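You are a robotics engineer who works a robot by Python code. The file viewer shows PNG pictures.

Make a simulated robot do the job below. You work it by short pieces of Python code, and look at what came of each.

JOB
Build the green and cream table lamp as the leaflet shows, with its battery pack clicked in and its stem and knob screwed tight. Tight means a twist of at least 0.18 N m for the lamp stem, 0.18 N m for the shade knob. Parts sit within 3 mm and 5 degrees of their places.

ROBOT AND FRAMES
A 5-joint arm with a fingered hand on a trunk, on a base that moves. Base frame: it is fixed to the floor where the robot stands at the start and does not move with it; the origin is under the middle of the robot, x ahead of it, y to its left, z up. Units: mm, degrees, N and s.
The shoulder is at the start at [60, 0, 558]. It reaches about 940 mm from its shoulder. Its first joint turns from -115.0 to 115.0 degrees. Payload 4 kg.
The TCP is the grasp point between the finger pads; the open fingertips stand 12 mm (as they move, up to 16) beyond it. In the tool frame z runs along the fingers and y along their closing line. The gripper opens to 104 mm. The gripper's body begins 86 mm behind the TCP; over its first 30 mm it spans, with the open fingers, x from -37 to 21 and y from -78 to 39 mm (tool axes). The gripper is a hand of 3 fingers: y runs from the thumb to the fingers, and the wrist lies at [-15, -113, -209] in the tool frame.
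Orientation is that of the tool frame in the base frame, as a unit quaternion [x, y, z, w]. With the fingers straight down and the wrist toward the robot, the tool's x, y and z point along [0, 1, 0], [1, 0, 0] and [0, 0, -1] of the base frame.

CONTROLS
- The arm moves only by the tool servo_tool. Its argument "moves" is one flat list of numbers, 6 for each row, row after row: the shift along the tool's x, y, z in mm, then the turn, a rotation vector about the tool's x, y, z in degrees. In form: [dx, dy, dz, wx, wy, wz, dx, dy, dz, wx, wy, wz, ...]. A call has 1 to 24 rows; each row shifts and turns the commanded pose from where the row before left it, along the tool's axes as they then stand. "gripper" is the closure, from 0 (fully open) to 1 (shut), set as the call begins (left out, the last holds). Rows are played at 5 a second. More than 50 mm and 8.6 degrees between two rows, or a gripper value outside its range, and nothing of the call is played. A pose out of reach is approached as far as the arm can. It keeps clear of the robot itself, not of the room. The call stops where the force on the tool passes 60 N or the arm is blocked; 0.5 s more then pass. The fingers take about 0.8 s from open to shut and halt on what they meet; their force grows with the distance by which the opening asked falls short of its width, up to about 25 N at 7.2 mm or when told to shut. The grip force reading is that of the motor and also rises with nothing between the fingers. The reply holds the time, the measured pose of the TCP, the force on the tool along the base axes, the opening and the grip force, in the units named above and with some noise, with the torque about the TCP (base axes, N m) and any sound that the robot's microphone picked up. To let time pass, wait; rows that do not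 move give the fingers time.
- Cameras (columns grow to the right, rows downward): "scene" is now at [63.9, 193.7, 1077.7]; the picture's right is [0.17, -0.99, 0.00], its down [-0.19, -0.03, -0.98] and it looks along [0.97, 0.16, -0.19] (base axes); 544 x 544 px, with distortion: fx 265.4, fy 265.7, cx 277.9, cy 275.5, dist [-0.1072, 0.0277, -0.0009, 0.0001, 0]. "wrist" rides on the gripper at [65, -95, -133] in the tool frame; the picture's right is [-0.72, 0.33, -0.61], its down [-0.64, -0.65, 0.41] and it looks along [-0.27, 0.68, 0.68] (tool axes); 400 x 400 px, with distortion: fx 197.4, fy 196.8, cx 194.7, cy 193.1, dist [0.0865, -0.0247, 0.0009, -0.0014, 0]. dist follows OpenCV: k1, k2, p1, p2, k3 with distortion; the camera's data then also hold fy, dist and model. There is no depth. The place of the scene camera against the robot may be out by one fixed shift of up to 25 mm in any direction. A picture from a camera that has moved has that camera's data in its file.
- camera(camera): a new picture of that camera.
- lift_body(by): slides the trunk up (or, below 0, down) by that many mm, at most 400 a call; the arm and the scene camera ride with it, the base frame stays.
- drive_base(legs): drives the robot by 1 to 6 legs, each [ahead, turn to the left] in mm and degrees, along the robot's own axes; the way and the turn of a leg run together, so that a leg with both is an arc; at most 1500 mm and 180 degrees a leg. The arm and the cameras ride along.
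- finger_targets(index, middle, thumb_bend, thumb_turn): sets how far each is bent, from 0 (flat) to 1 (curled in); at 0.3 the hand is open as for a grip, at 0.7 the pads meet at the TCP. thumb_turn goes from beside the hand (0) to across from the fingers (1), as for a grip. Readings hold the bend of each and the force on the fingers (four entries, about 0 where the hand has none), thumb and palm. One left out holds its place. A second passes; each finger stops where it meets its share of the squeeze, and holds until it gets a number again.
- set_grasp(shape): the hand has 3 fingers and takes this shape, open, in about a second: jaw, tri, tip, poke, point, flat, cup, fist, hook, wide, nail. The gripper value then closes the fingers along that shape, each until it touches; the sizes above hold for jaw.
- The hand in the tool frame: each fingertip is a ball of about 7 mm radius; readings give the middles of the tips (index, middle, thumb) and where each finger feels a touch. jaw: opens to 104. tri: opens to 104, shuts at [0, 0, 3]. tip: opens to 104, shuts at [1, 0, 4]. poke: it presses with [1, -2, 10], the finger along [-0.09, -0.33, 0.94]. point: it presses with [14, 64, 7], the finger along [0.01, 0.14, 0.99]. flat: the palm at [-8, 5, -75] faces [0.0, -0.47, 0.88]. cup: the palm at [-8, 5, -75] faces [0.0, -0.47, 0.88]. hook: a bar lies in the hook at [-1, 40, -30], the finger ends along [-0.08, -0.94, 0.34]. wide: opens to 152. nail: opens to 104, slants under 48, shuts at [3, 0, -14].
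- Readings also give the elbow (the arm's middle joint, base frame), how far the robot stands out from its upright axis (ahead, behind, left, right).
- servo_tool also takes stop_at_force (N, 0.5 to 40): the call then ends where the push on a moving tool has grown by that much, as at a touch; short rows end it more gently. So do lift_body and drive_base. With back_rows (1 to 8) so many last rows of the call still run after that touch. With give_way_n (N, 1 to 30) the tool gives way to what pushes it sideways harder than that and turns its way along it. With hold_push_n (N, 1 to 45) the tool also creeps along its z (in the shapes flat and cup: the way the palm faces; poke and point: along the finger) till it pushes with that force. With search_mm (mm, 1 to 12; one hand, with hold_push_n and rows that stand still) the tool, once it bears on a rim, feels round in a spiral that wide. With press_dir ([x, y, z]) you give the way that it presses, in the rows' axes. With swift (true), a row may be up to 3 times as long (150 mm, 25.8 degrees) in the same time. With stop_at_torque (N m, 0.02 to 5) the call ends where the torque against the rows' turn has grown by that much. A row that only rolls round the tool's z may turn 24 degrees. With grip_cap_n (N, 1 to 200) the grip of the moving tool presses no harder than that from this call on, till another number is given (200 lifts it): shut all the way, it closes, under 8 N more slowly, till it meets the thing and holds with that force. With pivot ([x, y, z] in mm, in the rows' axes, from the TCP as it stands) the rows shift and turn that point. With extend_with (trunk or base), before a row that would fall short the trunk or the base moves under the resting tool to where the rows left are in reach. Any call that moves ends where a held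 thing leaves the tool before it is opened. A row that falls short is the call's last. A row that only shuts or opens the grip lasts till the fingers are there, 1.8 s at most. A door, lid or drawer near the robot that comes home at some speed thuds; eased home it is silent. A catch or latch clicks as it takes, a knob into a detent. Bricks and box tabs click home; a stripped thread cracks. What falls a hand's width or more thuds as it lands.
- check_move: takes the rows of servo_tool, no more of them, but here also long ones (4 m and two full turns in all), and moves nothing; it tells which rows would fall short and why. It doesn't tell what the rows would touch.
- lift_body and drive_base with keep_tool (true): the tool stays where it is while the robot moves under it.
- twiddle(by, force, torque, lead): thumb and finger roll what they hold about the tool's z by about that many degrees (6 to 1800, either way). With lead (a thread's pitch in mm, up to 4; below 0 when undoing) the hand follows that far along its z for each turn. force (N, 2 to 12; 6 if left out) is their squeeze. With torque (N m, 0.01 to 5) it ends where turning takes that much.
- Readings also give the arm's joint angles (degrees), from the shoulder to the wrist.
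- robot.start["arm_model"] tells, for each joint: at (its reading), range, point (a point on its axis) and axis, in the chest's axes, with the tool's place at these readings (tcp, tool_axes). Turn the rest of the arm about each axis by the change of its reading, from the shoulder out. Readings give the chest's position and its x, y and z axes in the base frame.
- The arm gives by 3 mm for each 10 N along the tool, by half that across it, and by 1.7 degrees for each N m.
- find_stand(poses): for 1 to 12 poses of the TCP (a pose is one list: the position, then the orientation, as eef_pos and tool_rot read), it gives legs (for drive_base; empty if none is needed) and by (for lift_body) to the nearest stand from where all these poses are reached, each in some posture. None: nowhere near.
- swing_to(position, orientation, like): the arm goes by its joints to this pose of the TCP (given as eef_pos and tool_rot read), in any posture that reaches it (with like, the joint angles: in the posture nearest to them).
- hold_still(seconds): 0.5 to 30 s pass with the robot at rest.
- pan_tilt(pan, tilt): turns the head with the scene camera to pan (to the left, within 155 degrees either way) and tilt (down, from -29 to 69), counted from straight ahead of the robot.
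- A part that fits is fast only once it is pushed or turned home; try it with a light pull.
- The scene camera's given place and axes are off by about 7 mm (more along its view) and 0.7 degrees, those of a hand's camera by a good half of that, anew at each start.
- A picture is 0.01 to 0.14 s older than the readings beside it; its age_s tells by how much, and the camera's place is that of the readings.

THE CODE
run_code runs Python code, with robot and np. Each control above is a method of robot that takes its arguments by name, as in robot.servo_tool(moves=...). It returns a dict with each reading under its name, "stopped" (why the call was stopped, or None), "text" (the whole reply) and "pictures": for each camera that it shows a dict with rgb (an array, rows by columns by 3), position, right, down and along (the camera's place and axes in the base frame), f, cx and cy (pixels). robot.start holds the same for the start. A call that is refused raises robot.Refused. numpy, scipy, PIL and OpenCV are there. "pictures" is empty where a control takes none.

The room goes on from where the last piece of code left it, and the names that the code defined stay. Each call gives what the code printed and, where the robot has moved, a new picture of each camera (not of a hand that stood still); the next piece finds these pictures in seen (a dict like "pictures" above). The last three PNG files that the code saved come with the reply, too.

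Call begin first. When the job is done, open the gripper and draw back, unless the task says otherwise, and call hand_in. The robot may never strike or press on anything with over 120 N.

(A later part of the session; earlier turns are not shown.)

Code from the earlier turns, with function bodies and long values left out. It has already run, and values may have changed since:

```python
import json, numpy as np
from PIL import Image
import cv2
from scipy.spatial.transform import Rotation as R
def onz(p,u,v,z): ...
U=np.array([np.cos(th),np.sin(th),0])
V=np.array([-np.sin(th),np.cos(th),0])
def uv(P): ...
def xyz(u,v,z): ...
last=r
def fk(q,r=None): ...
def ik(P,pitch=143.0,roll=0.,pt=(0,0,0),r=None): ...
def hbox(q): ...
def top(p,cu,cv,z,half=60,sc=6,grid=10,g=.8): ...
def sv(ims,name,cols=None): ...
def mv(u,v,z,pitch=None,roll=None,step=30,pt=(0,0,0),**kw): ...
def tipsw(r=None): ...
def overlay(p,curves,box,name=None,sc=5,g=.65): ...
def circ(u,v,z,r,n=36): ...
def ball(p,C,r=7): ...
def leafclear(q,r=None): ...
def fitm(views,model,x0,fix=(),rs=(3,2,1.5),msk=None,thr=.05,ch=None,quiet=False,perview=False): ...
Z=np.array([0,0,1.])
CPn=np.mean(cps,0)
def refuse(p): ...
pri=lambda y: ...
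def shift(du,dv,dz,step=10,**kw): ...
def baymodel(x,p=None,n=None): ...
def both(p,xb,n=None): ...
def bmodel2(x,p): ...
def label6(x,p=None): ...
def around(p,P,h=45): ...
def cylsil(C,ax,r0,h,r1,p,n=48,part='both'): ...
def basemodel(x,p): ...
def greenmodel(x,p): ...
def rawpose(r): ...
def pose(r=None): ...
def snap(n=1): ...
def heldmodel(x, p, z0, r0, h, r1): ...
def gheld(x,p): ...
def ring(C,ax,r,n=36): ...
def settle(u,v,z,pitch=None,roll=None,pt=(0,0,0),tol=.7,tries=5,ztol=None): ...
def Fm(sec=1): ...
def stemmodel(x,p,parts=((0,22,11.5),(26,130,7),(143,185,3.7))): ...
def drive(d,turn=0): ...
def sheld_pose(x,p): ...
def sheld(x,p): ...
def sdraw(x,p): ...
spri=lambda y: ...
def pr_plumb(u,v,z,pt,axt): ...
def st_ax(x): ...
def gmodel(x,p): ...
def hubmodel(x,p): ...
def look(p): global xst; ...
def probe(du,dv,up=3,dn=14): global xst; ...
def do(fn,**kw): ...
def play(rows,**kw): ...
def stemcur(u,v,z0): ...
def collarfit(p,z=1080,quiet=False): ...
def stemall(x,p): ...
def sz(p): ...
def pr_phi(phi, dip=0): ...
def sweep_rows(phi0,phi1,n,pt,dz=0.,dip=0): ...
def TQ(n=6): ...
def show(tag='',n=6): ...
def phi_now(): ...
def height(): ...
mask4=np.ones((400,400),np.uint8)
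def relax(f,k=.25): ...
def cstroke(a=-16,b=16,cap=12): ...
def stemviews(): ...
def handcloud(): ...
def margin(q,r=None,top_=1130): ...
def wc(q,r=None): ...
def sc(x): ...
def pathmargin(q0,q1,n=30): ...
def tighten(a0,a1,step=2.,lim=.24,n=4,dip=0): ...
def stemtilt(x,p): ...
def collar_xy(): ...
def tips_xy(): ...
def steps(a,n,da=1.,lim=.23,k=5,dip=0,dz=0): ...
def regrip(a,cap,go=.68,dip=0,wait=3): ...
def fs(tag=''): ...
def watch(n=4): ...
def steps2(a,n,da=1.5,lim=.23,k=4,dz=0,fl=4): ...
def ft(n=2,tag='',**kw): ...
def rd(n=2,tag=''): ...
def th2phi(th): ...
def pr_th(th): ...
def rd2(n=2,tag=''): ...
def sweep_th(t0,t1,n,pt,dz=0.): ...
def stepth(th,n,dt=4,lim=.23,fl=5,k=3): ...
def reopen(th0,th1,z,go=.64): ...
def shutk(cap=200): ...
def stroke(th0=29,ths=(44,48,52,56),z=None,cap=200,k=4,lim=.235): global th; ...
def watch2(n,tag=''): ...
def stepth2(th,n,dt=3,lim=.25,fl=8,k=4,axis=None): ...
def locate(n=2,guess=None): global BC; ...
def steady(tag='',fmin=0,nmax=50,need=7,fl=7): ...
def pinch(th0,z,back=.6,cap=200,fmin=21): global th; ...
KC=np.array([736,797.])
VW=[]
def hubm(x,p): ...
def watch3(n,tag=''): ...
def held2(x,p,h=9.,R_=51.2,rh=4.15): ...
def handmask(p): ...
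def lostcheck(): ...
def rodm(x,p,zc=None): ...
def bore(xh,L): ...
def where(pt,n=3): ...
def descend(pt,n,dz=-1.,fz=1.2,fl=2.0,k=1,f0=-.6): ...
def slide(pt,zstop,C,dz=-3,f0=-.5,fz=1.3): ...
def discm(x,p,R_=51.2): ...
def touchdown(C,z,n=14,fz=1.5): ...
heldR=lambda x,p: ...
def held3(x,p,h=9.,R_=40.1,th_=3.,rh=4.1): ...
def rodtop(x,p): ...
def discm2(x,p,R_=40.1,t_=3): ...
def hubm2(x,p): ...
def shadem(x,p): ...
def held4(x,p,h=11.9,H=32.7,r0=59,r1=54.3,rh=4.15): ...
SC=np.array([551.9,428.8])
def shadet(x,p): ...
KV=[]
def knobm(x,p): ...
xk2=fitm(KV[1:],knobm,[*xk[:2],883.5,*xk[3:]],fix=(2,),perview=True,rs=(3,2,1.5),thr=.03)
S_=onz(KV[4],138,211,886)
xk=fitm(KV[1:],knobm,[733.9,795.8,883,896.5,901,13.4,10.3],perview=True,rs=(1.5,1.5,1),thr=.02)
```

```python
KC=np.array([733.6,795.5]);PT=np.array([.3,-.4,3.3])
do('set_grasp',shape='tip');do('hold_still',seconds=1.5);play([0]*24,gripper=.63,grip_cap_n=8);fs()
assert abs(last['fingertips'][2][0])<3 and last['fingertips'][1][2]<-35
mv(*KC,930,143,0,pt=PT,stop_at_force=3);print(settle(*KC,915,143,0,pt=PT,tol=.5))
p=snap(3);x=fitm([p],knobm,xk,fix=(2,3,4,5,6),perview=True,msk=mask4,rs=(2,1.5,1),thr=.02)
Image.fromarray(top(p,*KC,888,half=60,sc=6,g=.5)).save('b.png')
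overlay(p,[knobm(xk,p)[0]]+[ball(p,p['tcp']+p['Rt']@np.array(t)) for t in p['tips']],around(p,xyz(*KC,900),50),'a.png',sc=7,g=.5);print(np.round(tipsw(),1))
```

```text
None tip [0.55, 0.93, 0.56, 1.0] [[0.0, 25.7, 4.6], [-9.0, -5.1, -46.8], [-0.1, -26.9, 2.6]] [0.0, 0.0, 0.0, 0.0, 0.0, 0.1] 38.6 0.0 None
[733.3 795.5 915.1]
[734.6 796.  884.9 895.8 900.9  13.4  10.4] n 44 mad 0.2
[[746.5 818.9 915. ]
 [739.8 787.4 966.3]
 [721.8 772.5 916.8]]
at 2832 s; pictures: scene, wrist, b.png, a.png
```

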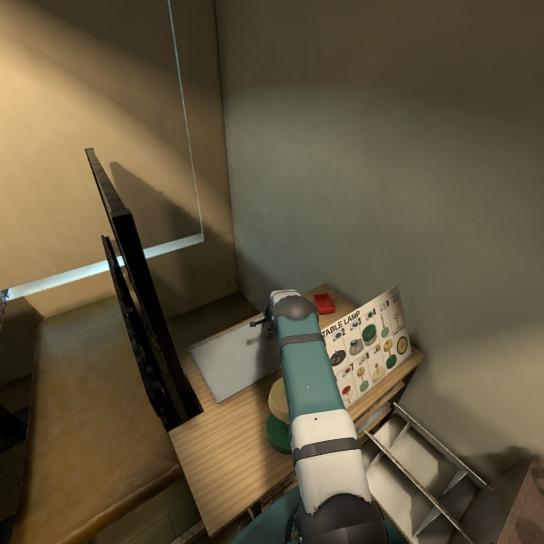

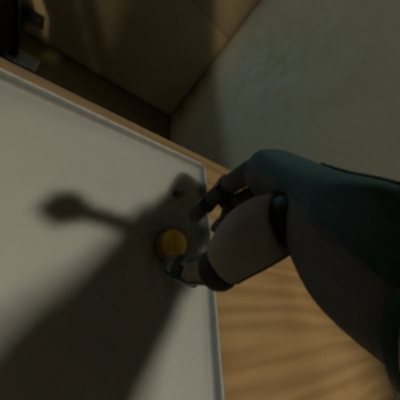

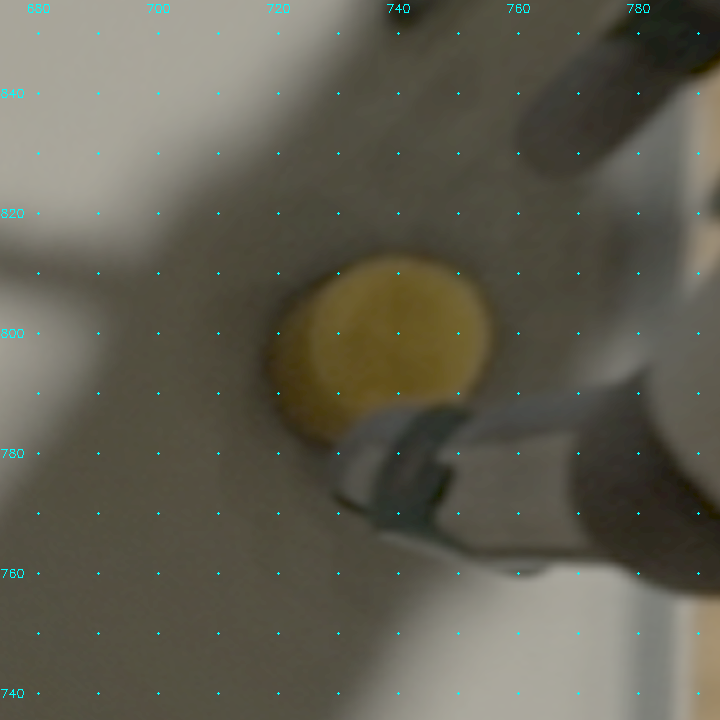

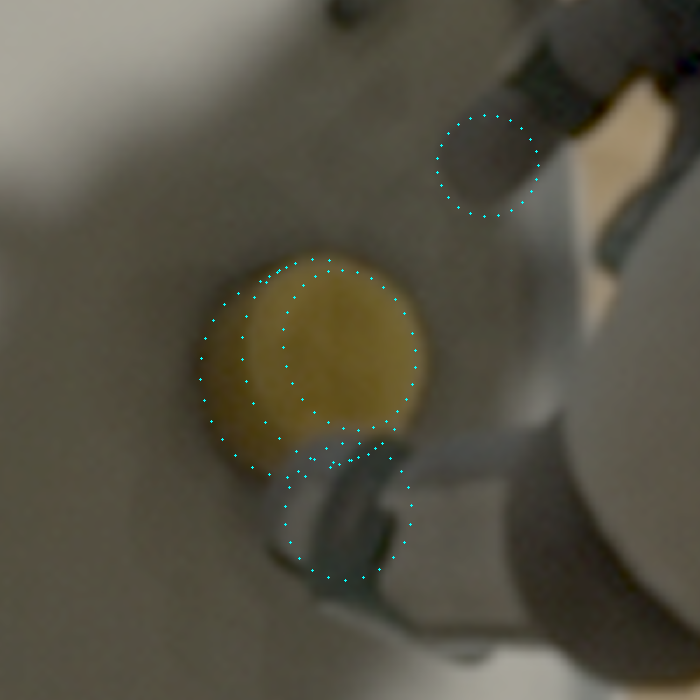

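```python
KC=np.array([734.0,795.7]);PS=PT.copy()
f=touchdown(KC,897,fz=1.)
assert f[2]>.8
shift(0,0,1.);print(where(PT,2))
play([0]*48,gripper=1,grip_cap_n=8);fs('shut');watch3(8)
shift(0,0,3,step=1.5);watch3(4,'up3');shift(0,0,10,step=2.5);watch3(8,'up13');fs()
def heldk(x,p,r=13.6,rt=10.4,h1=5.1,h0=17.6):
    ax=p['Rt']@R.from_rotvec(np.radians([x[3],x[4],0])).as_matrix()@np.array([0,0,-1.]);t=p['tcp']+p['Rt']@np.array(x[:3])
    return knobgeo(t,ax,p,r,rt,h1,h0)
def knobgeo(t,ax,p,r=13.6,rt=10.4,h1=5.1,h0=17.6):
    c=p['position'];e1=(c-t)-((c-t)@ax)*ax;e1/=np.linalg.norm(e1);e2=np.cross(ax,e1)
    def arc(C,r,a0,n):
        a=np.radians(np.linspace(-a0,a0,n))[:,None];D=np.cos(a)*e1+np.sin(a)*e2;return C+r*D,np.cross(ax,D)
    A=[arc(t-h0*ax,r,78,20),arc(t-h1*ax,r,115,24),arc(t,rt,172,32)]
    S=np.array([t-z*ax+s*r*e2 for z in np.linspace(h1+2,h0-2,4) for s in(1,-1)])
    return np.vstack([a[0] for a in A]+[S]),np.vstack([a[1] for a in A]+[[ax]*8])
p=snap(4);overlay(p,[heldk([.3,-.4,-5,0,0],p)[0]],(155,205,225,275),'a.png',sc=12,g=.5)
```

```text
[734.1 794.6 898.2]
[735.2 795.7 895.9] [ 0.2 -0.3  1. ] [0.5, 0.0, 0.0, 0.0, 0.6, 0.0] [[2.6, 28.5, 11.8], None, [3.9, -30.7, 12.2]]
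(array([734.65625234, 795.34041055, 892.50844589]), array([-0.33763405,  0.23516643,  1.605     ]))
shut None tip [0.61, 0.98, 0.6, 1.0] [[-0.2, 17.4, 3.9], [-8.7, -3.0, -55.3], [1.2, -19.7, 3.1]] [3.9, 0.0, 0.0, 0.0, 3.3, 0.0] 22.6 3.6 [[1.9, 14.3, 5.2], None, [1.8, -14.3, 2.6]]
 4.1/0.0/3.4 4.0/0.0/3.3 3.9/0.1/3.4 4.0/0.0/3.3 4.0/0.0/3.3 4.0/0.0/3.3 4.0/0.0/3.4 4.1/0.1/3.2 w 22.5 F [-0.4, 0.18, 0.46] [[1.3, 13.9, 6.0], None, [0.4, -14.0, 3.2]]
up3 2.9/0.1/2.9 3.0/0.1/3.0 3.1/0.0/3.2 3.2/0.0/3.2 w 22.7 F [-0.28, 0.27, -0.39] [[1.4, 13.0, 3.9], None, [1.6, -14.0, 2.3]]
up13 7.1/0.0/7.0 7.0/0.0/7.0 6.9/0.1/7.0 7.0/0.0/7.0 6.9/0.2/6.9 6.8/0.1/6.9 6.9/0.0/6.9 6.8/0.0/6.8 w 22.6 F [-0.04, 0.01, -0.69] [[2.4, 13.1, 3.8], None, [3.5, -14.5, 2.3]]
 None tip [0.62, 1.0, 0.61, 1.0] [[0.3, 16.9, 4.2], [-8.1, -2.9, -59.5], [0.9, -19.4, 2.9]] [6.8, 0.0, 0.0, 0.0, 6.8, 0.0] 22.6 7.9 [[2.4, 13.1, 3.8], None, [3.5, -14.5, 2.3]]
at 2859 s; pictures: scene, wrist, a.png
```

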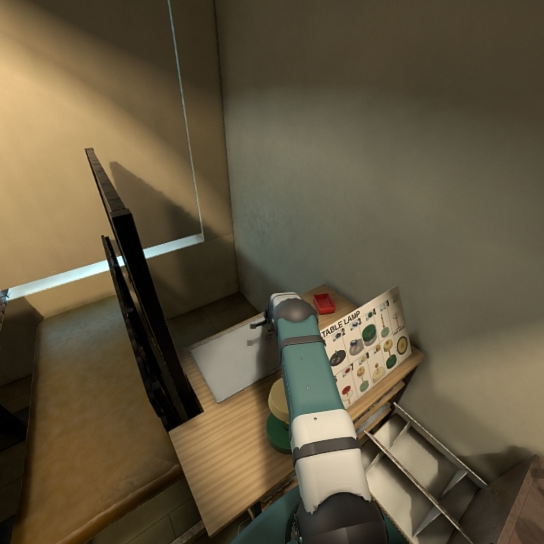

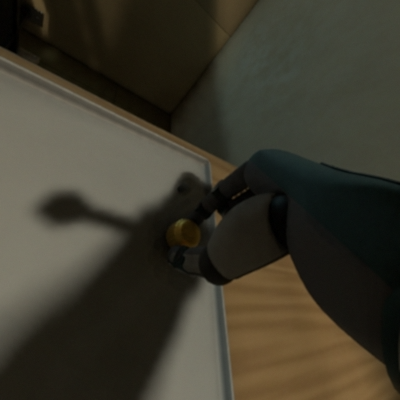

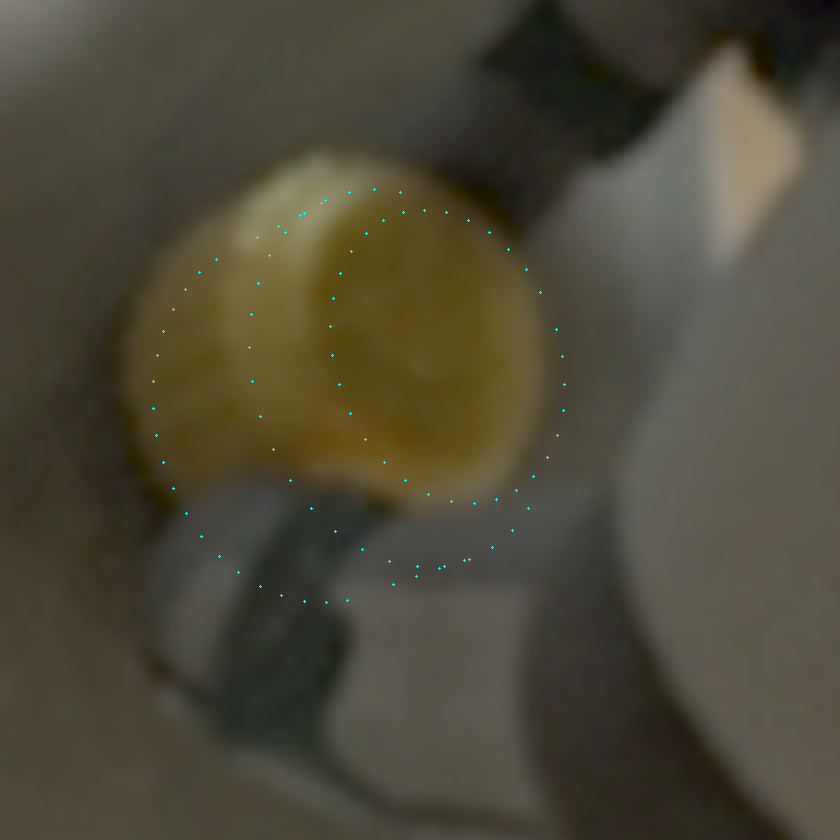

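```python
m=np.ones((400,400),np.uint8)
cv2.fillPoly(m,[np.array([(166,247),(175,243),(186,246),(193,248),(204,243),(207,228),(250,148),(400,160),(400,400),(360,380),(300,300),(285,265),(225,290),(200,286),(166,268)])],0);mask7=m>0
for i in range(3):
    p=snap(4);xh=fitm([p],heldk,[3,0,-5,0,0],fix=(2,),msk=mask7,perview=True,rs=(3,2,1.5,1),thr=.02);watch3(3)
x2=fitm([p],heldk,xh,msk=mask7,perview=True,rs=(1.5,1),thr=.02)
overlay(p,[heldk(xh,p)[0]],(155,205,225,275),'a.png',sc=12,g=.5);fs()
```

```text
[ 3.1  0.6 -5.   2.1 -1.5] n 57 mad 0.21
 6.9/0.1/6.8 6.9/0.1/6.7 6.7/0.1/6.8 w 21.6 F [0.05, -0.03, -0.49] [[1.7, 12.8, 4.0], None, [1.6, -14.3, 3.2]]
[ 3.1  0.6 -5.   2.4 -1.5] n 58 mad 0.19
 6.7/0.0/6.7 6.8/0.0/6.8 6.6/0.0/6.5 w 20.9 F [0.07, -0.48, -0.49] [[0.4, 13.7, 3.9], None, [2.5, -12.8, 2.8]]
[ 2.6  1.5 -5.   2.5 -1.2] n 58 mad 0.2
 6.5/0.0/6.5 6.5/0.0/6.5 6.4/0.0/6.5 w 20.8 F [-0.18, 0.04, -0.22] [[1.1, 13.6, 3.9], None, [1.4, -13.5, 2.9]]
[ 2.4  1.8 -4.5  2.2 -1.1] n 58 mad 0.19
 None tip [0.61, 1.0, 0.61, 1.0] [[-1.0, 17.7, 4.0], [-8.1, -2.9, -59.5], [0.6, -18.4, 3.3]] [6.4, 0.0, 0.1, 0.0, 6.5, 0.0] 20.8 7.6 [[1.1, 13.6, 3.9], None, [1.4, -13.5, 2.9]]
at 2865 s; pictures: scene, wrist, a.png
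```

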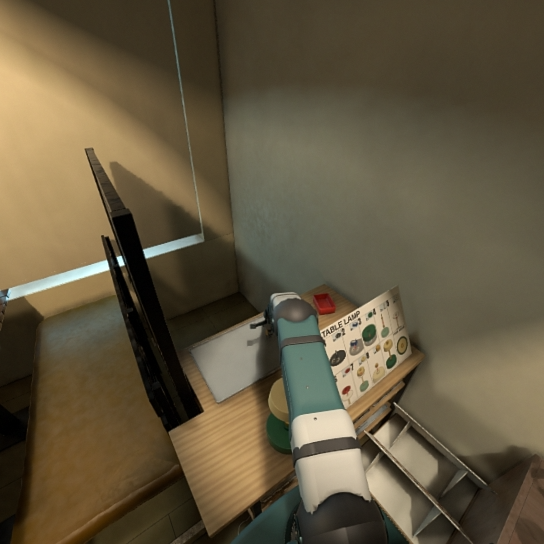

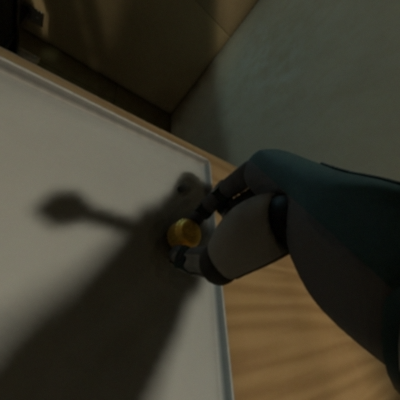

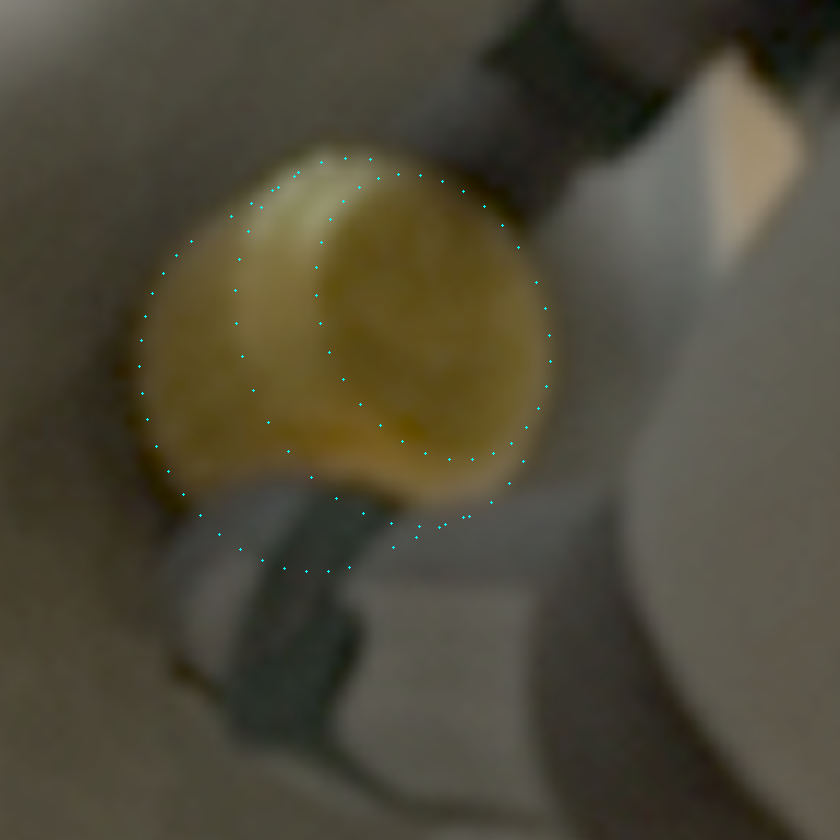

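```python
r=shift(0,0,-9,step=3,stop_at_force=2);w,f=descend(PT,8,dz=-.8,fz=1.2,f0=-.5)
play([0]*24,gripper=.6);shift(0,0,.5);r=shift(0,0,45,step=10,stop_at_force=3)
do('set_grasp',shape='tri');do('hold_still',seconds=1.5);play([0]*24,gripper=.62,grip_cap_n=9);fs()
gs=[]
for du,dv,z in [(12,0,925),(0,0,918),(6,12,922)]:
    mv(KC[0]+du,KC[1]+dv,z,143,0,pt=PT,stop_at_force=3);p=snap(3);x=fitm([p],knobm,xk,fix=(2,3,4,5,6),perview=True,msk=mask4,rs=(5,3,2,1.5,1),thr=.02);gs.append(x[:2])
overlay(p,[knobm(x,p)[0]]+[ball(p,p['tcp']+p['Rt']@np.array(t)) for t in p['tips']],around(p,xyz(*KC,900),50),'a.png',sc=7,g=.5)
```

```text
[734.2 795.3 895.3] [ 0.   0.3 -0.8] [6.4, 0.0, 6.6]
[734.6 795.4 895. ] [ 0.2 -0.2 -0.5] [6.5, 0.0, 6.5]
[734.6 795.6 894.3] [ 0.1 -0.1 -0.4] [6.6, 0.1, 6.5]
[734.6 795.7 893.8] [ 0.1  0.1 -0.7] [6.5, 0.1, 6.5]
[734.3 795.8 893.5] [0.1 0.  0.7] [7.4, 0.0, 6.8]
[734.3 795.8 893.5] [-0.1 -0.   0.4] [7.6, 0.0, 6.7]
[734.4 795.9 893.1] [ 0.1 -0.1  2.2] [9.6, 0.1, 6.9]
 None tri [0.55, 0.55, 0.54, 1.0] [[8.9, 26.7, 4.2], [-9.3, 26.6, 4.0], [-0.3, -27.4, 3.0]] [0.0, 0.1, 0.0, 0.0, 0.1, 0.0] 39.9 0.0 None
[733.4 797.8 884.9 895.8 900.9  13.4  10.4] n 58 mad 0.29
[732.6 795.4 884.9 895.8 900.9  13.4  10.4] n 25 mad 0.34
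[732.9 798.4 884.9 895.8 900.9  13.4  10.4] n 49 mad 0.26
at 2887 s; pictures: scene, wrist, a.png
```

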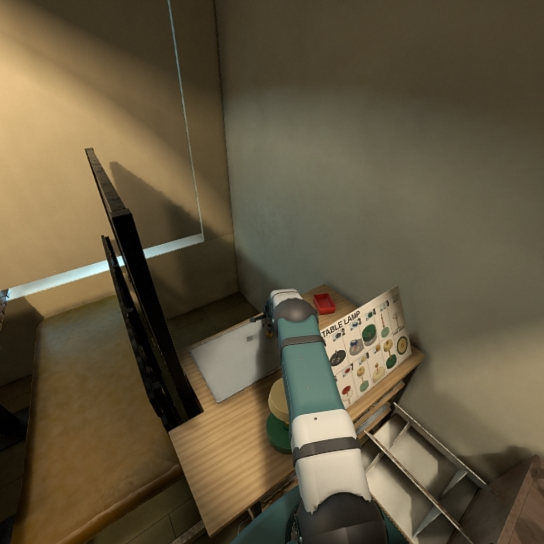

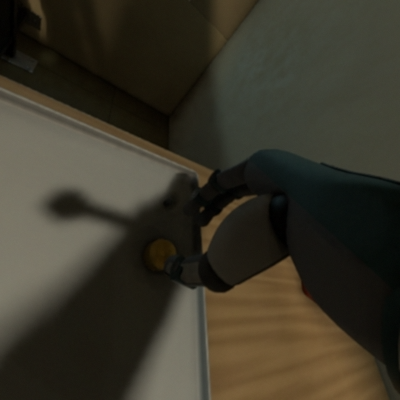

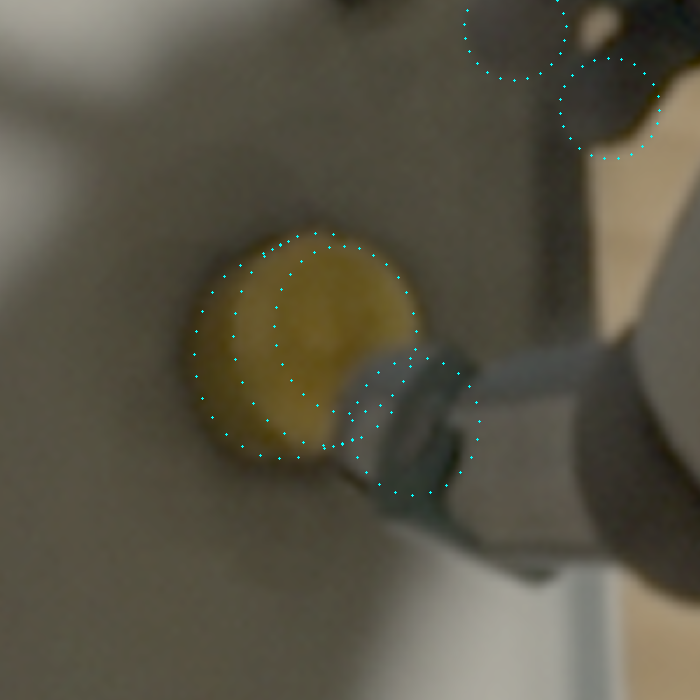

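```python
KC=np.array([733.1,798.0]);PS=np.array([-.2,.4,3.5])
mv(*KC,918,143,0,pt=PS,stop_at_force=3)
f=touchdown(KC,897,fz=.9)
assert f[2]>.7
shift(0,0,1.2);print(where(PS,2))
play([0]*54,gripper=1,grip_cap_n=9);fs('shut');watch3(8)
shift(0,0,3,step=1.5);watch3(4,'up3');shift(0,0,10,step=2.5);watch3(8,'up13');fs()
for i in range(3):
    p=snap(4);xh=fitm([p],heldk,[0,0,-4.7,0,0],fix=(2,),msk=mask7,perview=True,rs=(3,2,1.5,1),thr=.02);watch3(4)
overlay(p,[heldk(xh,p)[0]],(155,205,225,275),'a.png',sc=12,g=.5)
```

```text
[732.7 798.2 896.9]
[732.3 798.1 895.1] [ 0.5 -0.1  1.4] [1.0, 0.4, 0.0, 0.0, 0.0, 0.0] [[13.6, 28.2, 12.1], [-13.2, 24.8, 11.9], None]
(array([732.7172572 , 798.93228055, 893.15213454]), array([-0.14479885, -0.16111578, -0.015     ]))
shut None tri [0.64, 0.63, 0.62, 1.0] [[8.6, 15.6, 3.2], [-8.2, 16.8, 4.3], [0.0, -18.5, 3.3]] [2.2, 3.3, 0.0, 0.0, 4.9, 0.0] 20.4 6.5 [[4.7, 11.3, 4.6], [-6.9, 12.0, 4.4], [-1.1, -14.0, 3.2]]
 2.3/3.1/4.9 2.3/3.2/5.0 2.3/3.3/4.9 2.3/3.2/5.0 2.3/3.2/4.9 2.5/3.2/5.0 1.5/3.1/4.9 1.6/3.0/4.9 w 19.3 F [-0.01, -0.16, -0.05] [[4.9, 11.6, 4.0], [-7.9, 11.5, 4.2], [-0.1, -13.0, 3.5]]
up3 1.5/3.2/4.8 2.2/3.3/4.9 2.1/3.2/5.1 2.1/3.1/5.0 w 20.4 F [0.07, 0.19, -0.6] [[5.4, 11.7, 3.6], [-7.8, 11.7, 3.5], [-1.9, -11.9, 3.2]]
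up13 3.6/4.3/7.0 3.5/4.3/7.1 3.6/4.4/7.1 3.6/4.3/7.1 3.5/4.9/7.6 3.5/5.0/7.5 2.7/5.0/7.1 2.6/5.0/7.0 w 20.0 F [-0.6, 0.15, -0.56] [[4.7, 10.4, 3.3], [-8.5, 11.5, 4.0], [-2.8, -14.2, 2.5]]
 None tri [0.65, 0.63, 0.62, 1.0] [[8.6, 14.8, 3.2], [-8.5, 17.3, 3.8], [-1.2, -18.0, 2.6]] [2.6, 5.0, 0.1, 0.1, 7.0, 0.0] 20.0 9.0 [[4.7, 10.4, 3.3], [-8.5, 11.5, 4.0], [-2.8, -14.2, 2.5]]
[-3.   1.3 -4.7  2.2 -0.7] n 43 mad 0.15
 3.1/5.5/7.5 3.1/5.4/7.6 3.0/5.5/7.5 3.2/5.5/7.5 w 20.5 F [-0.04, 0.06, -0.47] [[3.8, 10.8, 2.4], [-7.7, 11.8, 3.6], [-1.7, -13.1, 3.6]]
[-2.4  1.2 -4.7  0.6 -0.6] n 45 mad 0.17
 2.8/4.8/6.9 2.9/4.9/7.0 2.9/4.8/7.1 2.4/4.9/6.9 w 20.2 F [0.24, 0.03, -0.23] [[5.0, 11.1, 3.4], [-7.5, 12.2, 3.9], [-1.4, -13.8, 2.7]]
[-2.7  1.2 -4.7  1.2 -1. ] n 45 mad 0.17
 3.1/5.4/7.6 3.1/5.4/7.6 3.0/5.4/7.6 3.0/5.4/7.5 w 20.4 F [0.03, 0.11, -0.72] [[5.0, 11.1, 4.5], [-7.7, 13.0, 3.9], [-2.3, -12.7, 3.4]]
at 2922 s; pictures: scene, wrist, a.png
```

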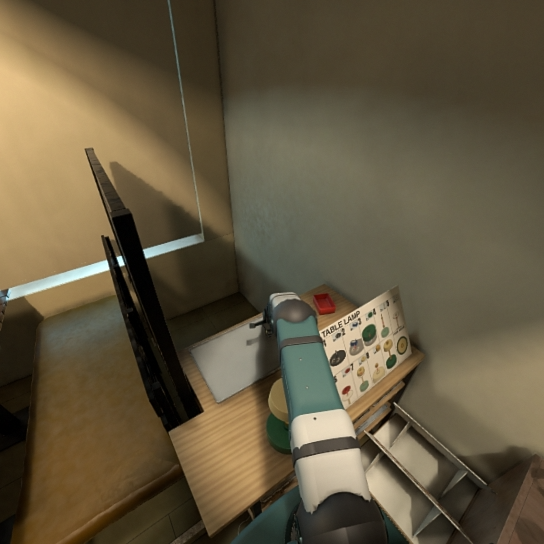

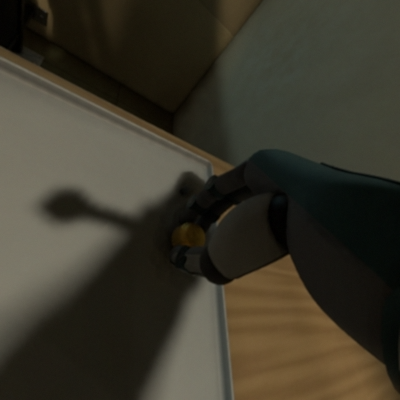

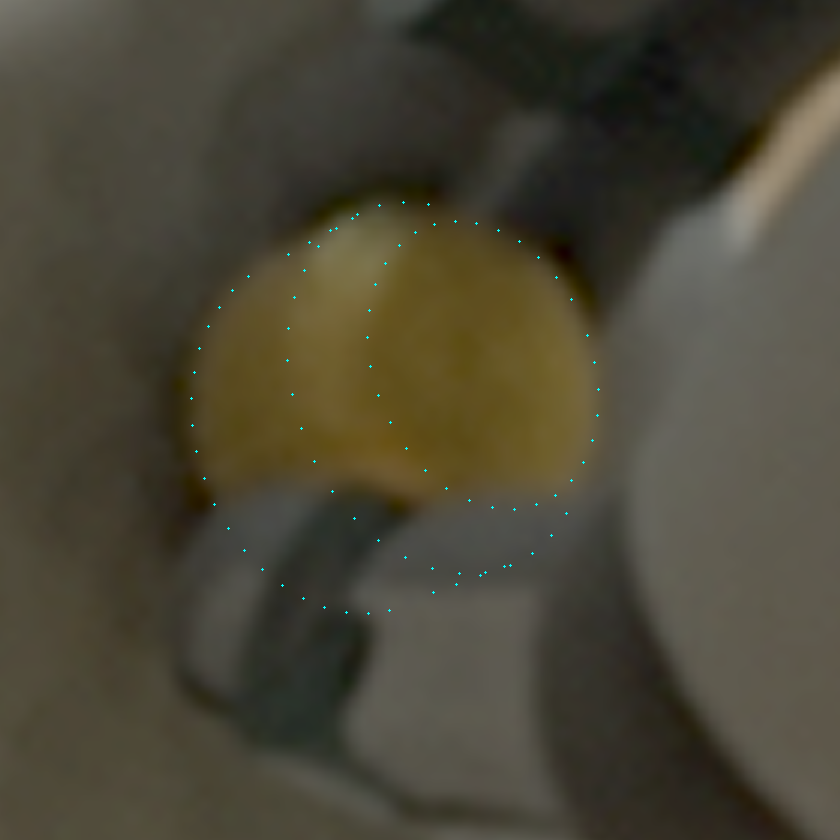

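```python
xs_=[]
for i in range(4):
    watch3(8);p=snap(3);xh=fitm([p],heldk,xh,fix=(2,),msk=mask7,perview=True,rs=(3,2,1.5,1),thr=.02);xs_.append(xh[0])
if min(xs_)>-3.6 and np.ptp(xs_)<1.2:
    r=mv(700,790,1000,143,0,step=25);lostcheck()
    r=mv(610,720,1190,143,0,step=25);lostcheck()
    drive(-160);lostcheck()
    RV=[]
    for du,dv,z in [(22,16,1160),(8,26,1152),(28,2,1152)]:
        mv(SC[0]+du,SC[1]+dv,z,143,0,step=25,stop_at_force=3);p=snap(3);RV.append(p)
        fitm([p],rodtop2 if 'rodtop2' in globals() else rodtop,[*SC,1124.3],fix=(2,),perview=True,rs=(3,2,1.5))
        xh=fitm([p],heldk,xh,fix=(2,),msk=mask7,perview=True,rs=(3,2,1.5,1),thr=.02)
    sv([overlay(p,[rodtop([*SC,1124.3],p)[0],heldk(xh,p)[0]],(130,200,220,290),sc=6) for p in RV],'a.png',3)
```

```text
3.1/5.4/7.6 3.0/5.4/7.6 2.9/5.5/7.6 4.2/5.6/7.7 4.2/5.6/7.7 4.2/5.6/7.6 4.2/5.6/7.6 4.2/5.4/7.6 w 19.8 F [-0.19, -0.25, -0.79] [[4.9, 11.4, 4.2], [-6.9, 12.3, 4.4], [-0.4, -13.1, 2.6]]
[-2.2  1.  -4.7  0.8 -0.6] n 46 mad 0.19
 4.2/5.6/7.6 4.2/5.6/7.6 4.1/5.6/7.6 4.2/5.6/7.6 4.2/5.6/7.7 4.3/5.6/7.5 4.3/5.6/7.6 4.2/5.6/7.7 w 19.8 F [-0.26, 0.21, -0.62] [[4.3, 10.9, 4.5], [-6.9, 11.6, 4.4], [-1.2, -13.4, 3.0]]
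[-2.1  1.2 -4.7  1.7 -0.8] n 43 mad 0.18
 4.3/5.5/7.7 4.2/5.6/7.7 4.2/5.6/7.7 4.2/5.6/7.6 4.2/5.7/7.6 4.2/5.6/7.6 4.2/5.5/7.6 4.2/5.5/7.6 w 19.8 F [0.28, -0.1, -0.59] [[5.4, 11.0, 3.6], [-6.6, 12.1, 4.4], [-1.4, -12.6, 3.0]]
[-2.   1.3 -4.7  2.  -1.3] n 47 mad 0.17
 4.2/5.5/7.6 2.9/5.1/6.9 2.5/5.0/7.0 2.5/5.0/6.9 2.6/5.0/7.0 2.6/5.1/6.9 2.6/4.9/6.8 2.6/5.0/7.0 w 20.6 F [0.12, -0.2, -0.02] [[4.8, 11.4, 3.3], [-6.9, 12.6, 4.8], [-1.3, -13.2, 2.6]]
[-2.2  1.8 -4.7  3.2 -0.6] n 46 mad 0.16
drive None [403.5 -66.4   0. ] 60.2 [ 402.7  -66.8 1291.4]
[ 551.2  428.3 1124.3] n 14 mad 0.33
[-1.5  1.4 -4.7  0.8 -5.9] n 42 mad 0.17
[ 550.7  428.5 1124.3] n 12 mad 0.15
[-2.   0.8 -4.7 -2.  -4.4] n 44 mad 0.22
[ 552.4  428.5 1124.3] n 16 mad 0.15
[-2.   0.2 -4.7 -2.8 -3.7] n 40 mad 0.22
at 2957 s; pictures: scene, wrist, a.png
```

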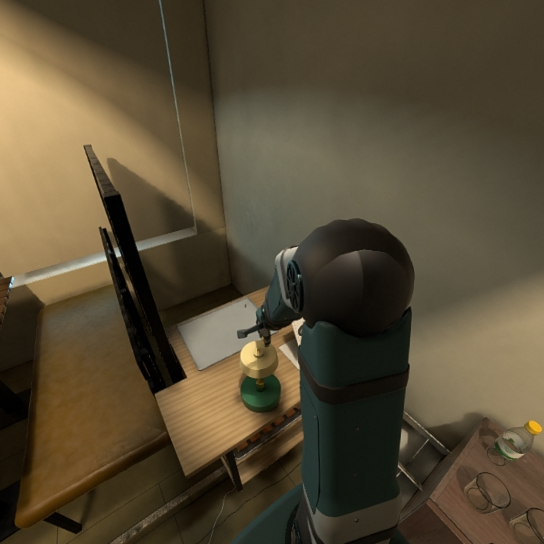

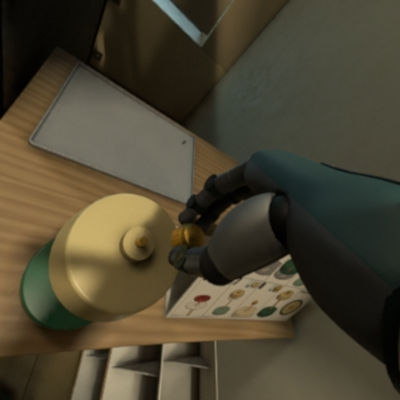

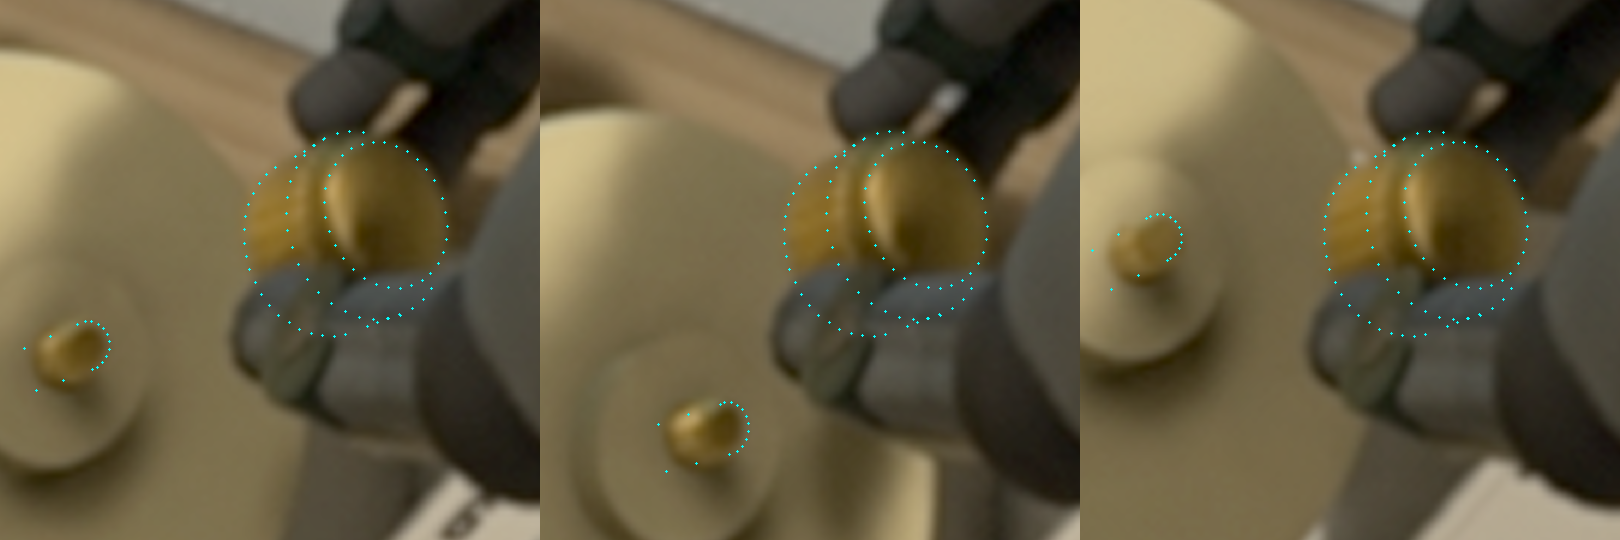

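```python
def heldks(x,p,r=13.6,rt=10.4,h1=5.1,h0=17.6):
    ax=p['Rt']@R.from_rotvec(np.radians([x[3],x[4],0])).as_matrix()@np.array([0,0,-1.]);t=p['tcp']+p['Rt']@np.array(x[:3])
    c=p['position'];e1=(c-t)-((c-t)@ax)*ax;e1/=np.linalg.norm(e1);e2=np.cross(ax,e1)
    def arc(C,r,a0,a1,n):
        a=np.radians(np.linspace(a0,a1,n))[:,None];D=np.cos(a)*e1+np.sin(a)*e2;return C+r*D,np.cross(ax,D)
    A=[arc(t-h0*ax,r,-80,80,26),arc(t-h1*ax,r,88,125,6),arc(t-h1*ax,r,-125,-88,6),arc(t,rt,135,225,14)]
    S=np.array([t-z*ax+s*r*e2 for z in np.linspace(h1+1,h0-1,6) for s in(1,-1)])
    return np.vstack([a[0] for a in A]+[S]),np.vstack([a[1] for a in A]+[[ax]*12])
RV=[]
for du,dv,z in [(-8,-6,1160),(-14,-14,1165),(0,0,1150)]:
    mv(SC[0]+du,SC[1]+dv,z,143,0,step=25,stop_at_force=3);p=snap(4);RV.append(p)
    x=fitm([p],heldks,[-2,1,-4.7,0,0],fix=(2,),msk=mask7,perview=True,rs=(2,1.5,1),thr=.02)
    x=fitm([p],heldks,[-2,1,-4.7,0,0],fix=(2,3,4),msk=mask7,perview=True,rs=(2,1.5,1),thr=.02)
xh=fitm(RV,heldks,[-2,1,-4.7,0,0],fix=(2,),msk=mask7,perview=True,rs=(2,1.5,1),thr=.02)
print(tips_xy(),last['fingertips'],last.get('touch'))
sv([overlay(p,[heldks(xh,p)[0]],(160,210,215,265),sc=10) for p in RV],'a.png',3)
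```

```text
[-3.1  1.4 -4.7  2.9  1. ] n 34 mad 0.13
[-2.9  0.9 -4.7  0.   0. ] n 31 mad 0.12
[-3.7  2.2 -4.7  5.8  2.5] n 28 mad 0.08
[-3.3  1.3 -4.7  0.   0. ] n 27 mad 0.06
[-2.9  1.1 -4.7  2.8 -0.9] n 31 mad 0.06
[-3.1  0.6 -4.7  0.   0. ] n 32 mad 0.1
[-3.6  1.8 -4.7  5.5  2.5] n 89 mad 0.2
[-2.98753129 -0.43953901] [[7.5, 14.6, 3.9], [-9.5, 16.7, 2.5], [0.7, -18.4, 3.3]] [[3.6, 9.2, 3.7], [-7.5, 12.0, 3.0], [-1.3, -13.4, 3.4]]
at 2963 s; pictures: scene, wrist, a.png
```

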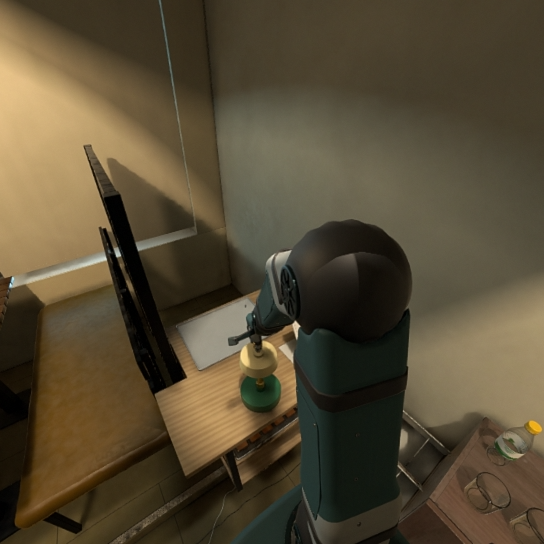

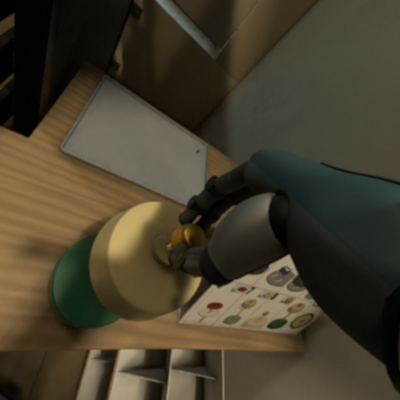

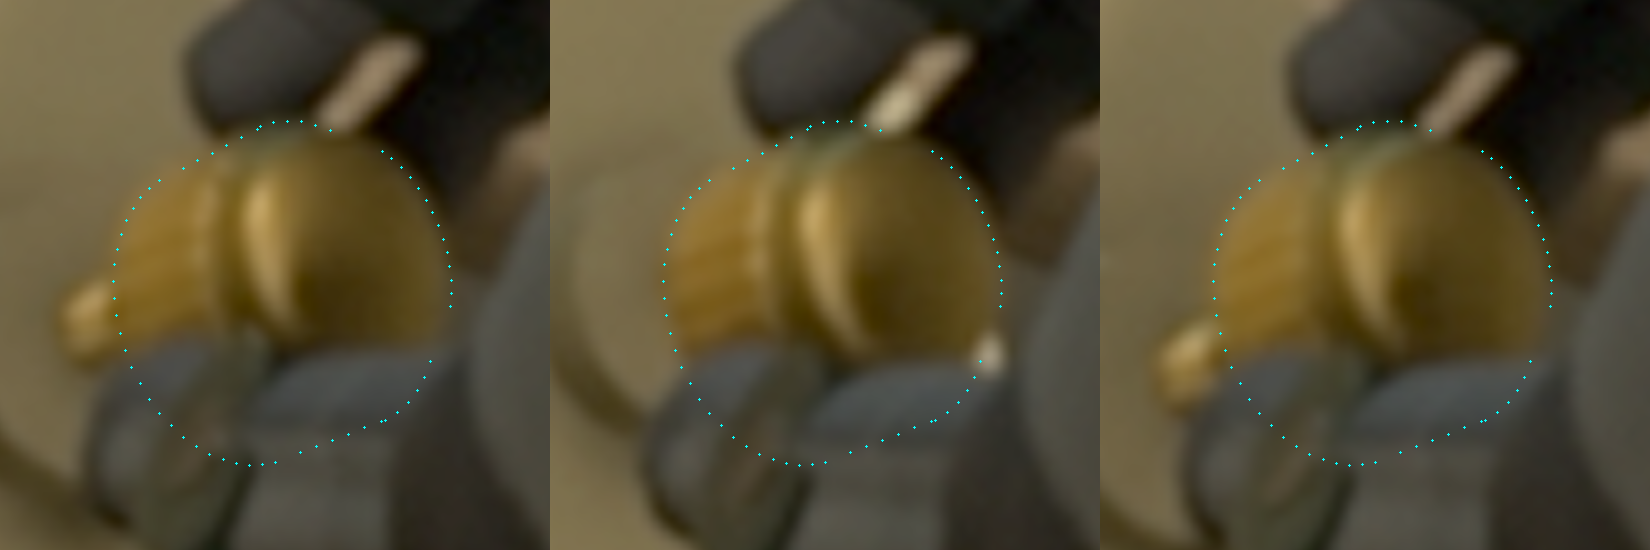

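```python
xh=np.array([-3.,1.,-4.7,2.,0.]);pb,axt=bore(xh,17.6);SC=np.array([551.8,428.7]);prp=pr_plumb(*SC,1127,pb,axt);print(pb,prp)
mv(*SC,1132,*prp,pt=pb,step=8,stop_at_force=2.);print(settle(*SC,1128,*prp,pt=pb,tol=.4,tries=7));lostcheck()
print(where(pb,4))
w,f=descend(pb,12,dz=-.7,fz=1.5,f0=-.55,k=2)
p=snap(3);x=fitm([p],heldks,xh,fix=(2,),msk=mask7,perview=True,rs=(2,1.5,1),thr=.02)
overlay(p,[heldks(x,p)[0],circ(*SC,1113.8,14.8)],(150,205,220,275),'a.png',sc=10)
```

```text
[-3.          0.38576886 12.88927856] [1.40997275e+02 6.15553383e-04]
[ 551.3  428.7 1128.8]
(array([ 551.21008166,  428.47119073, 1128.16777992]), array([ 0.13080768,  0.12465693, -0.4775    ]))
[ 551.6  429.3 1127.7] [-0.  -0.2 -0.4] [2.0, 3.8, 4.8]
[ 551.6  429.2 1127.7] [-0.2  0.3 -0.7] [2.4, 4.1, 4.7]
[ 551.5  428.3 1125.9] [-0.2 -0.2 -0.5] [2.3, 3.5, 4.3]
[ 551.4  428.3 1126. ] [ 0.1 -0.3 -0.8] [1.5, 3.5, 4.3]
[ 552.   428.5 1125.5] [-0.1 -0.1 -0.4] [1.6, 3.5, 4.3]
[ 552.   428.6 1123.8] [ 0.1 -0.1 -0.4] [1.5, 4.2, 5.0]
[ 552.   428.9 1123.8] [ 0.1 -0.2 -0.6] [1.4, 4.1, 4.9]
[ 551.9  429.1 1123.2] [-0.1  0.1 -0.5] [1.4, 4.2, 4.9]
[ 551.9  429.3 1122.2] [ 0.5 -0.2 -1. ] [1.4, 4.3, 4.9]
[ 552.   429.5 1122.3] [ 0.2 -0.6 -0.3] [1.5, 3.9, 4.7]
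[ 551.9  429.7 1121. ] [ 0.3 -0.4 -0.7] [1.5, 3.9, 4.7]
[ 551.9  429.5 1120.4] [-0.1 -0.2 -0.3] [1.5, 3.9, 4.8]
[-3.6  0.9 -4.7  3.2  1.9] n 30 mad 0.11
at 2987 s; pictures: scene, wrist, a.png
```

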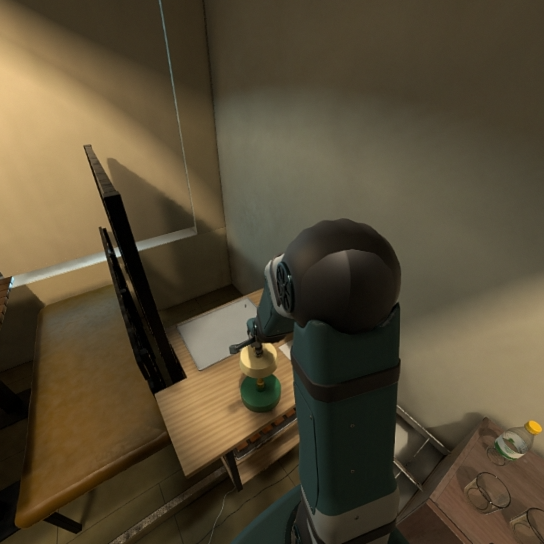

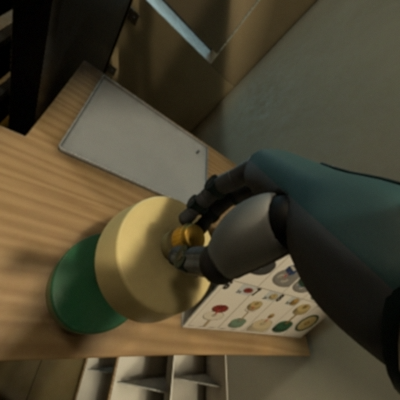

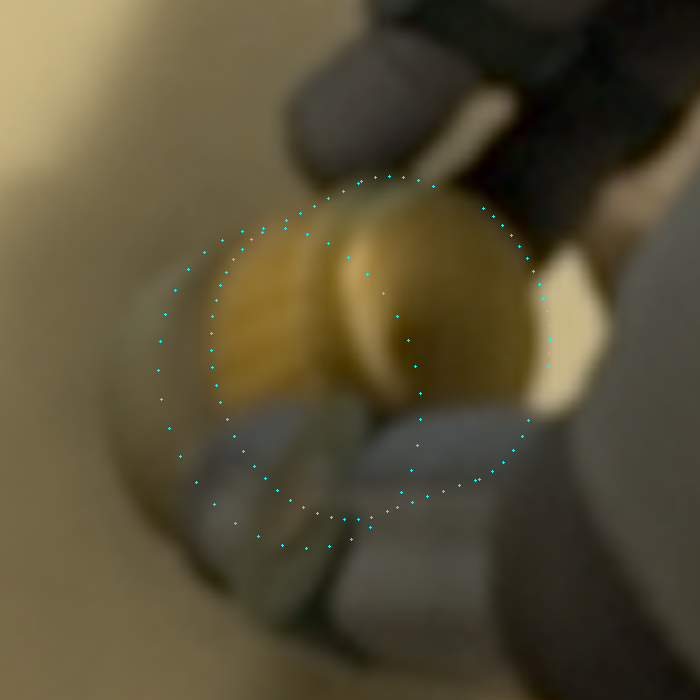

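```python
w,f=descend(pb,10,dz=-.7,fz=2.5,f0=-.55,k=2);fs()
p=snap(3);x=fitm([p],heldks,xh,fix=(2,),msk=mask7,perview=True,rs=(2,1.5,1),thr=.02)
overlay(p,[heldks(x,p)[0],circ(*SC,1113.8,14.8)],(150,205,220,275),'a.png',sc=10)
```

```text
[ 551.8  429.5 1120.3] [ 0.2 -0.1 -0.8] [1.0, 4.3, 5.0]
[ 552.3  429.3 1119.1] [ 0.5 -0.2 -0.7] [1.1, 4.4, 4.7]
[ 552.4  429.3 1119.1] [ 0.5 -0.3 -0.4] [1.2, 4.4, 4.9]
[ 552.2  428.9 1117.7] [ 1.3 -0.8 -0.5] [0.9, 4.2, 5.0]
[ 552.2  429.  1117.2] [ 0.3 -0.3  1.7] [2.1, 4.5, 5.2]
[ 552.3  429.1 1117.2] [0.5 0.3 2.8] [2.3, 6.3, 7.6]
 None tri [0.65, 0.63, 0.62, 1.0] [[7.9, 14.1, 1.8], [-9.0, 17.1, 3.4], [0.1, -18.4, 2.5]] [2.3, 6.3, 0.0, 0.1, 7.6, 0.0] 21.2 9.6 [[4.8, 9.2, 2.8], [-7.6, 11.2, 3.0], [-1.6, -13.0, 2.9]]
[-3.3  2.1 -4.7  4.1 -2.1] n 29 mad 0.07
at 2996 s; pictures: scene, wrist, a.png
```

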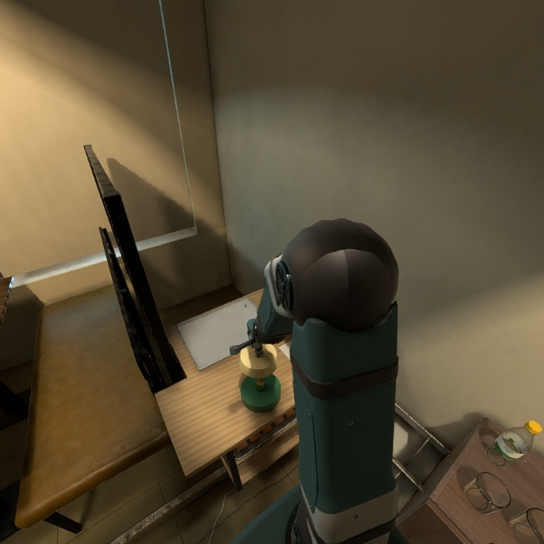

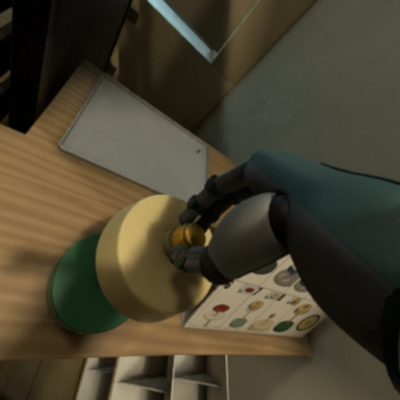

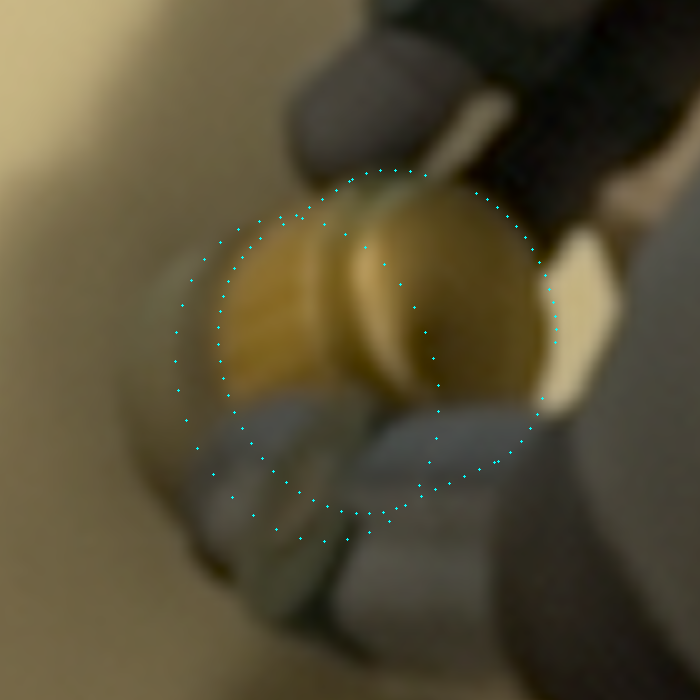

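```python
shift(0,0,.6);play([0]*24,gripper=.58);fs()
shift(0,0,10,step=5,stop_at_force=3);r=mv(*SC,1200,143,0,step=15,stop_at_force=3)
do('set_grasp',shape='tip');do('hold_still',seconds=1.5);play([0]*24,gripper=.6,grip_cap_n=12);fs()
drive(-100)
# side view: camera near the knob's height
def campos(q):
    p,Rm,_=fk(q);return uv(p+Rm@CPn),Rm@np.array([-.27,.68,.68])
for (u,v,z,pi,ro) in [(SC[0]+95,SC[1]-40,1120,110,0),(SC[0]+95,SC[1]-20,1100,105,0),(SC[0]+100,SC[1]-10,1090,115,-20),(SC[0]+100,SC[1]-10,1100,120,-45)]:
    q,e=ik(xyz(u,v,z),pi,ro);c,d=campos(q);k=xyz(*SC,1116)-xyz(*c);print(np.round(q),round(e,1),np.round(c),round(np.degrees(np.arccos(k@d/np.linalg.norm(k)))),leafclear(q),hbox(q))
```

```text
None tri [0.54, 0.53, 0.52, 1.0] [[8.8, 28.5, 3.4], [-9.5, 29.1, 4.1], [-0.9, -30.1, 3.6]] [0.1, 0.1, 0.0, 0.0, 0.0, 0.0] 44.1 0.0 None
 None tip [0.54, 0.93, 0.55, 1.0] [[0.2, 27.5, 4.2], [-8.9, -3.6, -47.5], [-0.1, -29.8, 3.5]] [0.0, 0.0, 0.0, 0.1, 0.0, 0.0] 40.5 0.0 None
drive None [ 404.6 -169.8    0. ] 60.2 [ 402.  -166.8 1292.7]
[ 27.  31.   0. 132.   0. -54.   0.] 0.0 [ 519.  286. 1180.] 32 [646, 359, 243] (array([ 492.,  197., 1072.]), array([ 712.,  461., 1269.]))
[ 26.  39.   0. 129.   0. -63.   0.] 0.0 [ 519.  300. 1147.] 29 [602, 335, 220] (array([ 491.,  208., 1048.]), array([ 709.,  478., 1247.]))
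[ 25.  36.   0. 124.   0. -45. -20.] 0.0 [ 528.  307. 1143.] 27 [618, 319, 203] (array([ 501.,  241., 1043.]), array([ 700.,  496., 1243.]))
[ 23.  33.   0. 123.   0. -36. -45.] 0.0 [ 541.  291. 1144.] 25 [636, 321, 207] (array([ 517.,  255., 1063.]), array([ 701.,  495., 1249.]))
at 3008 s; pictures: scene, wrist
```

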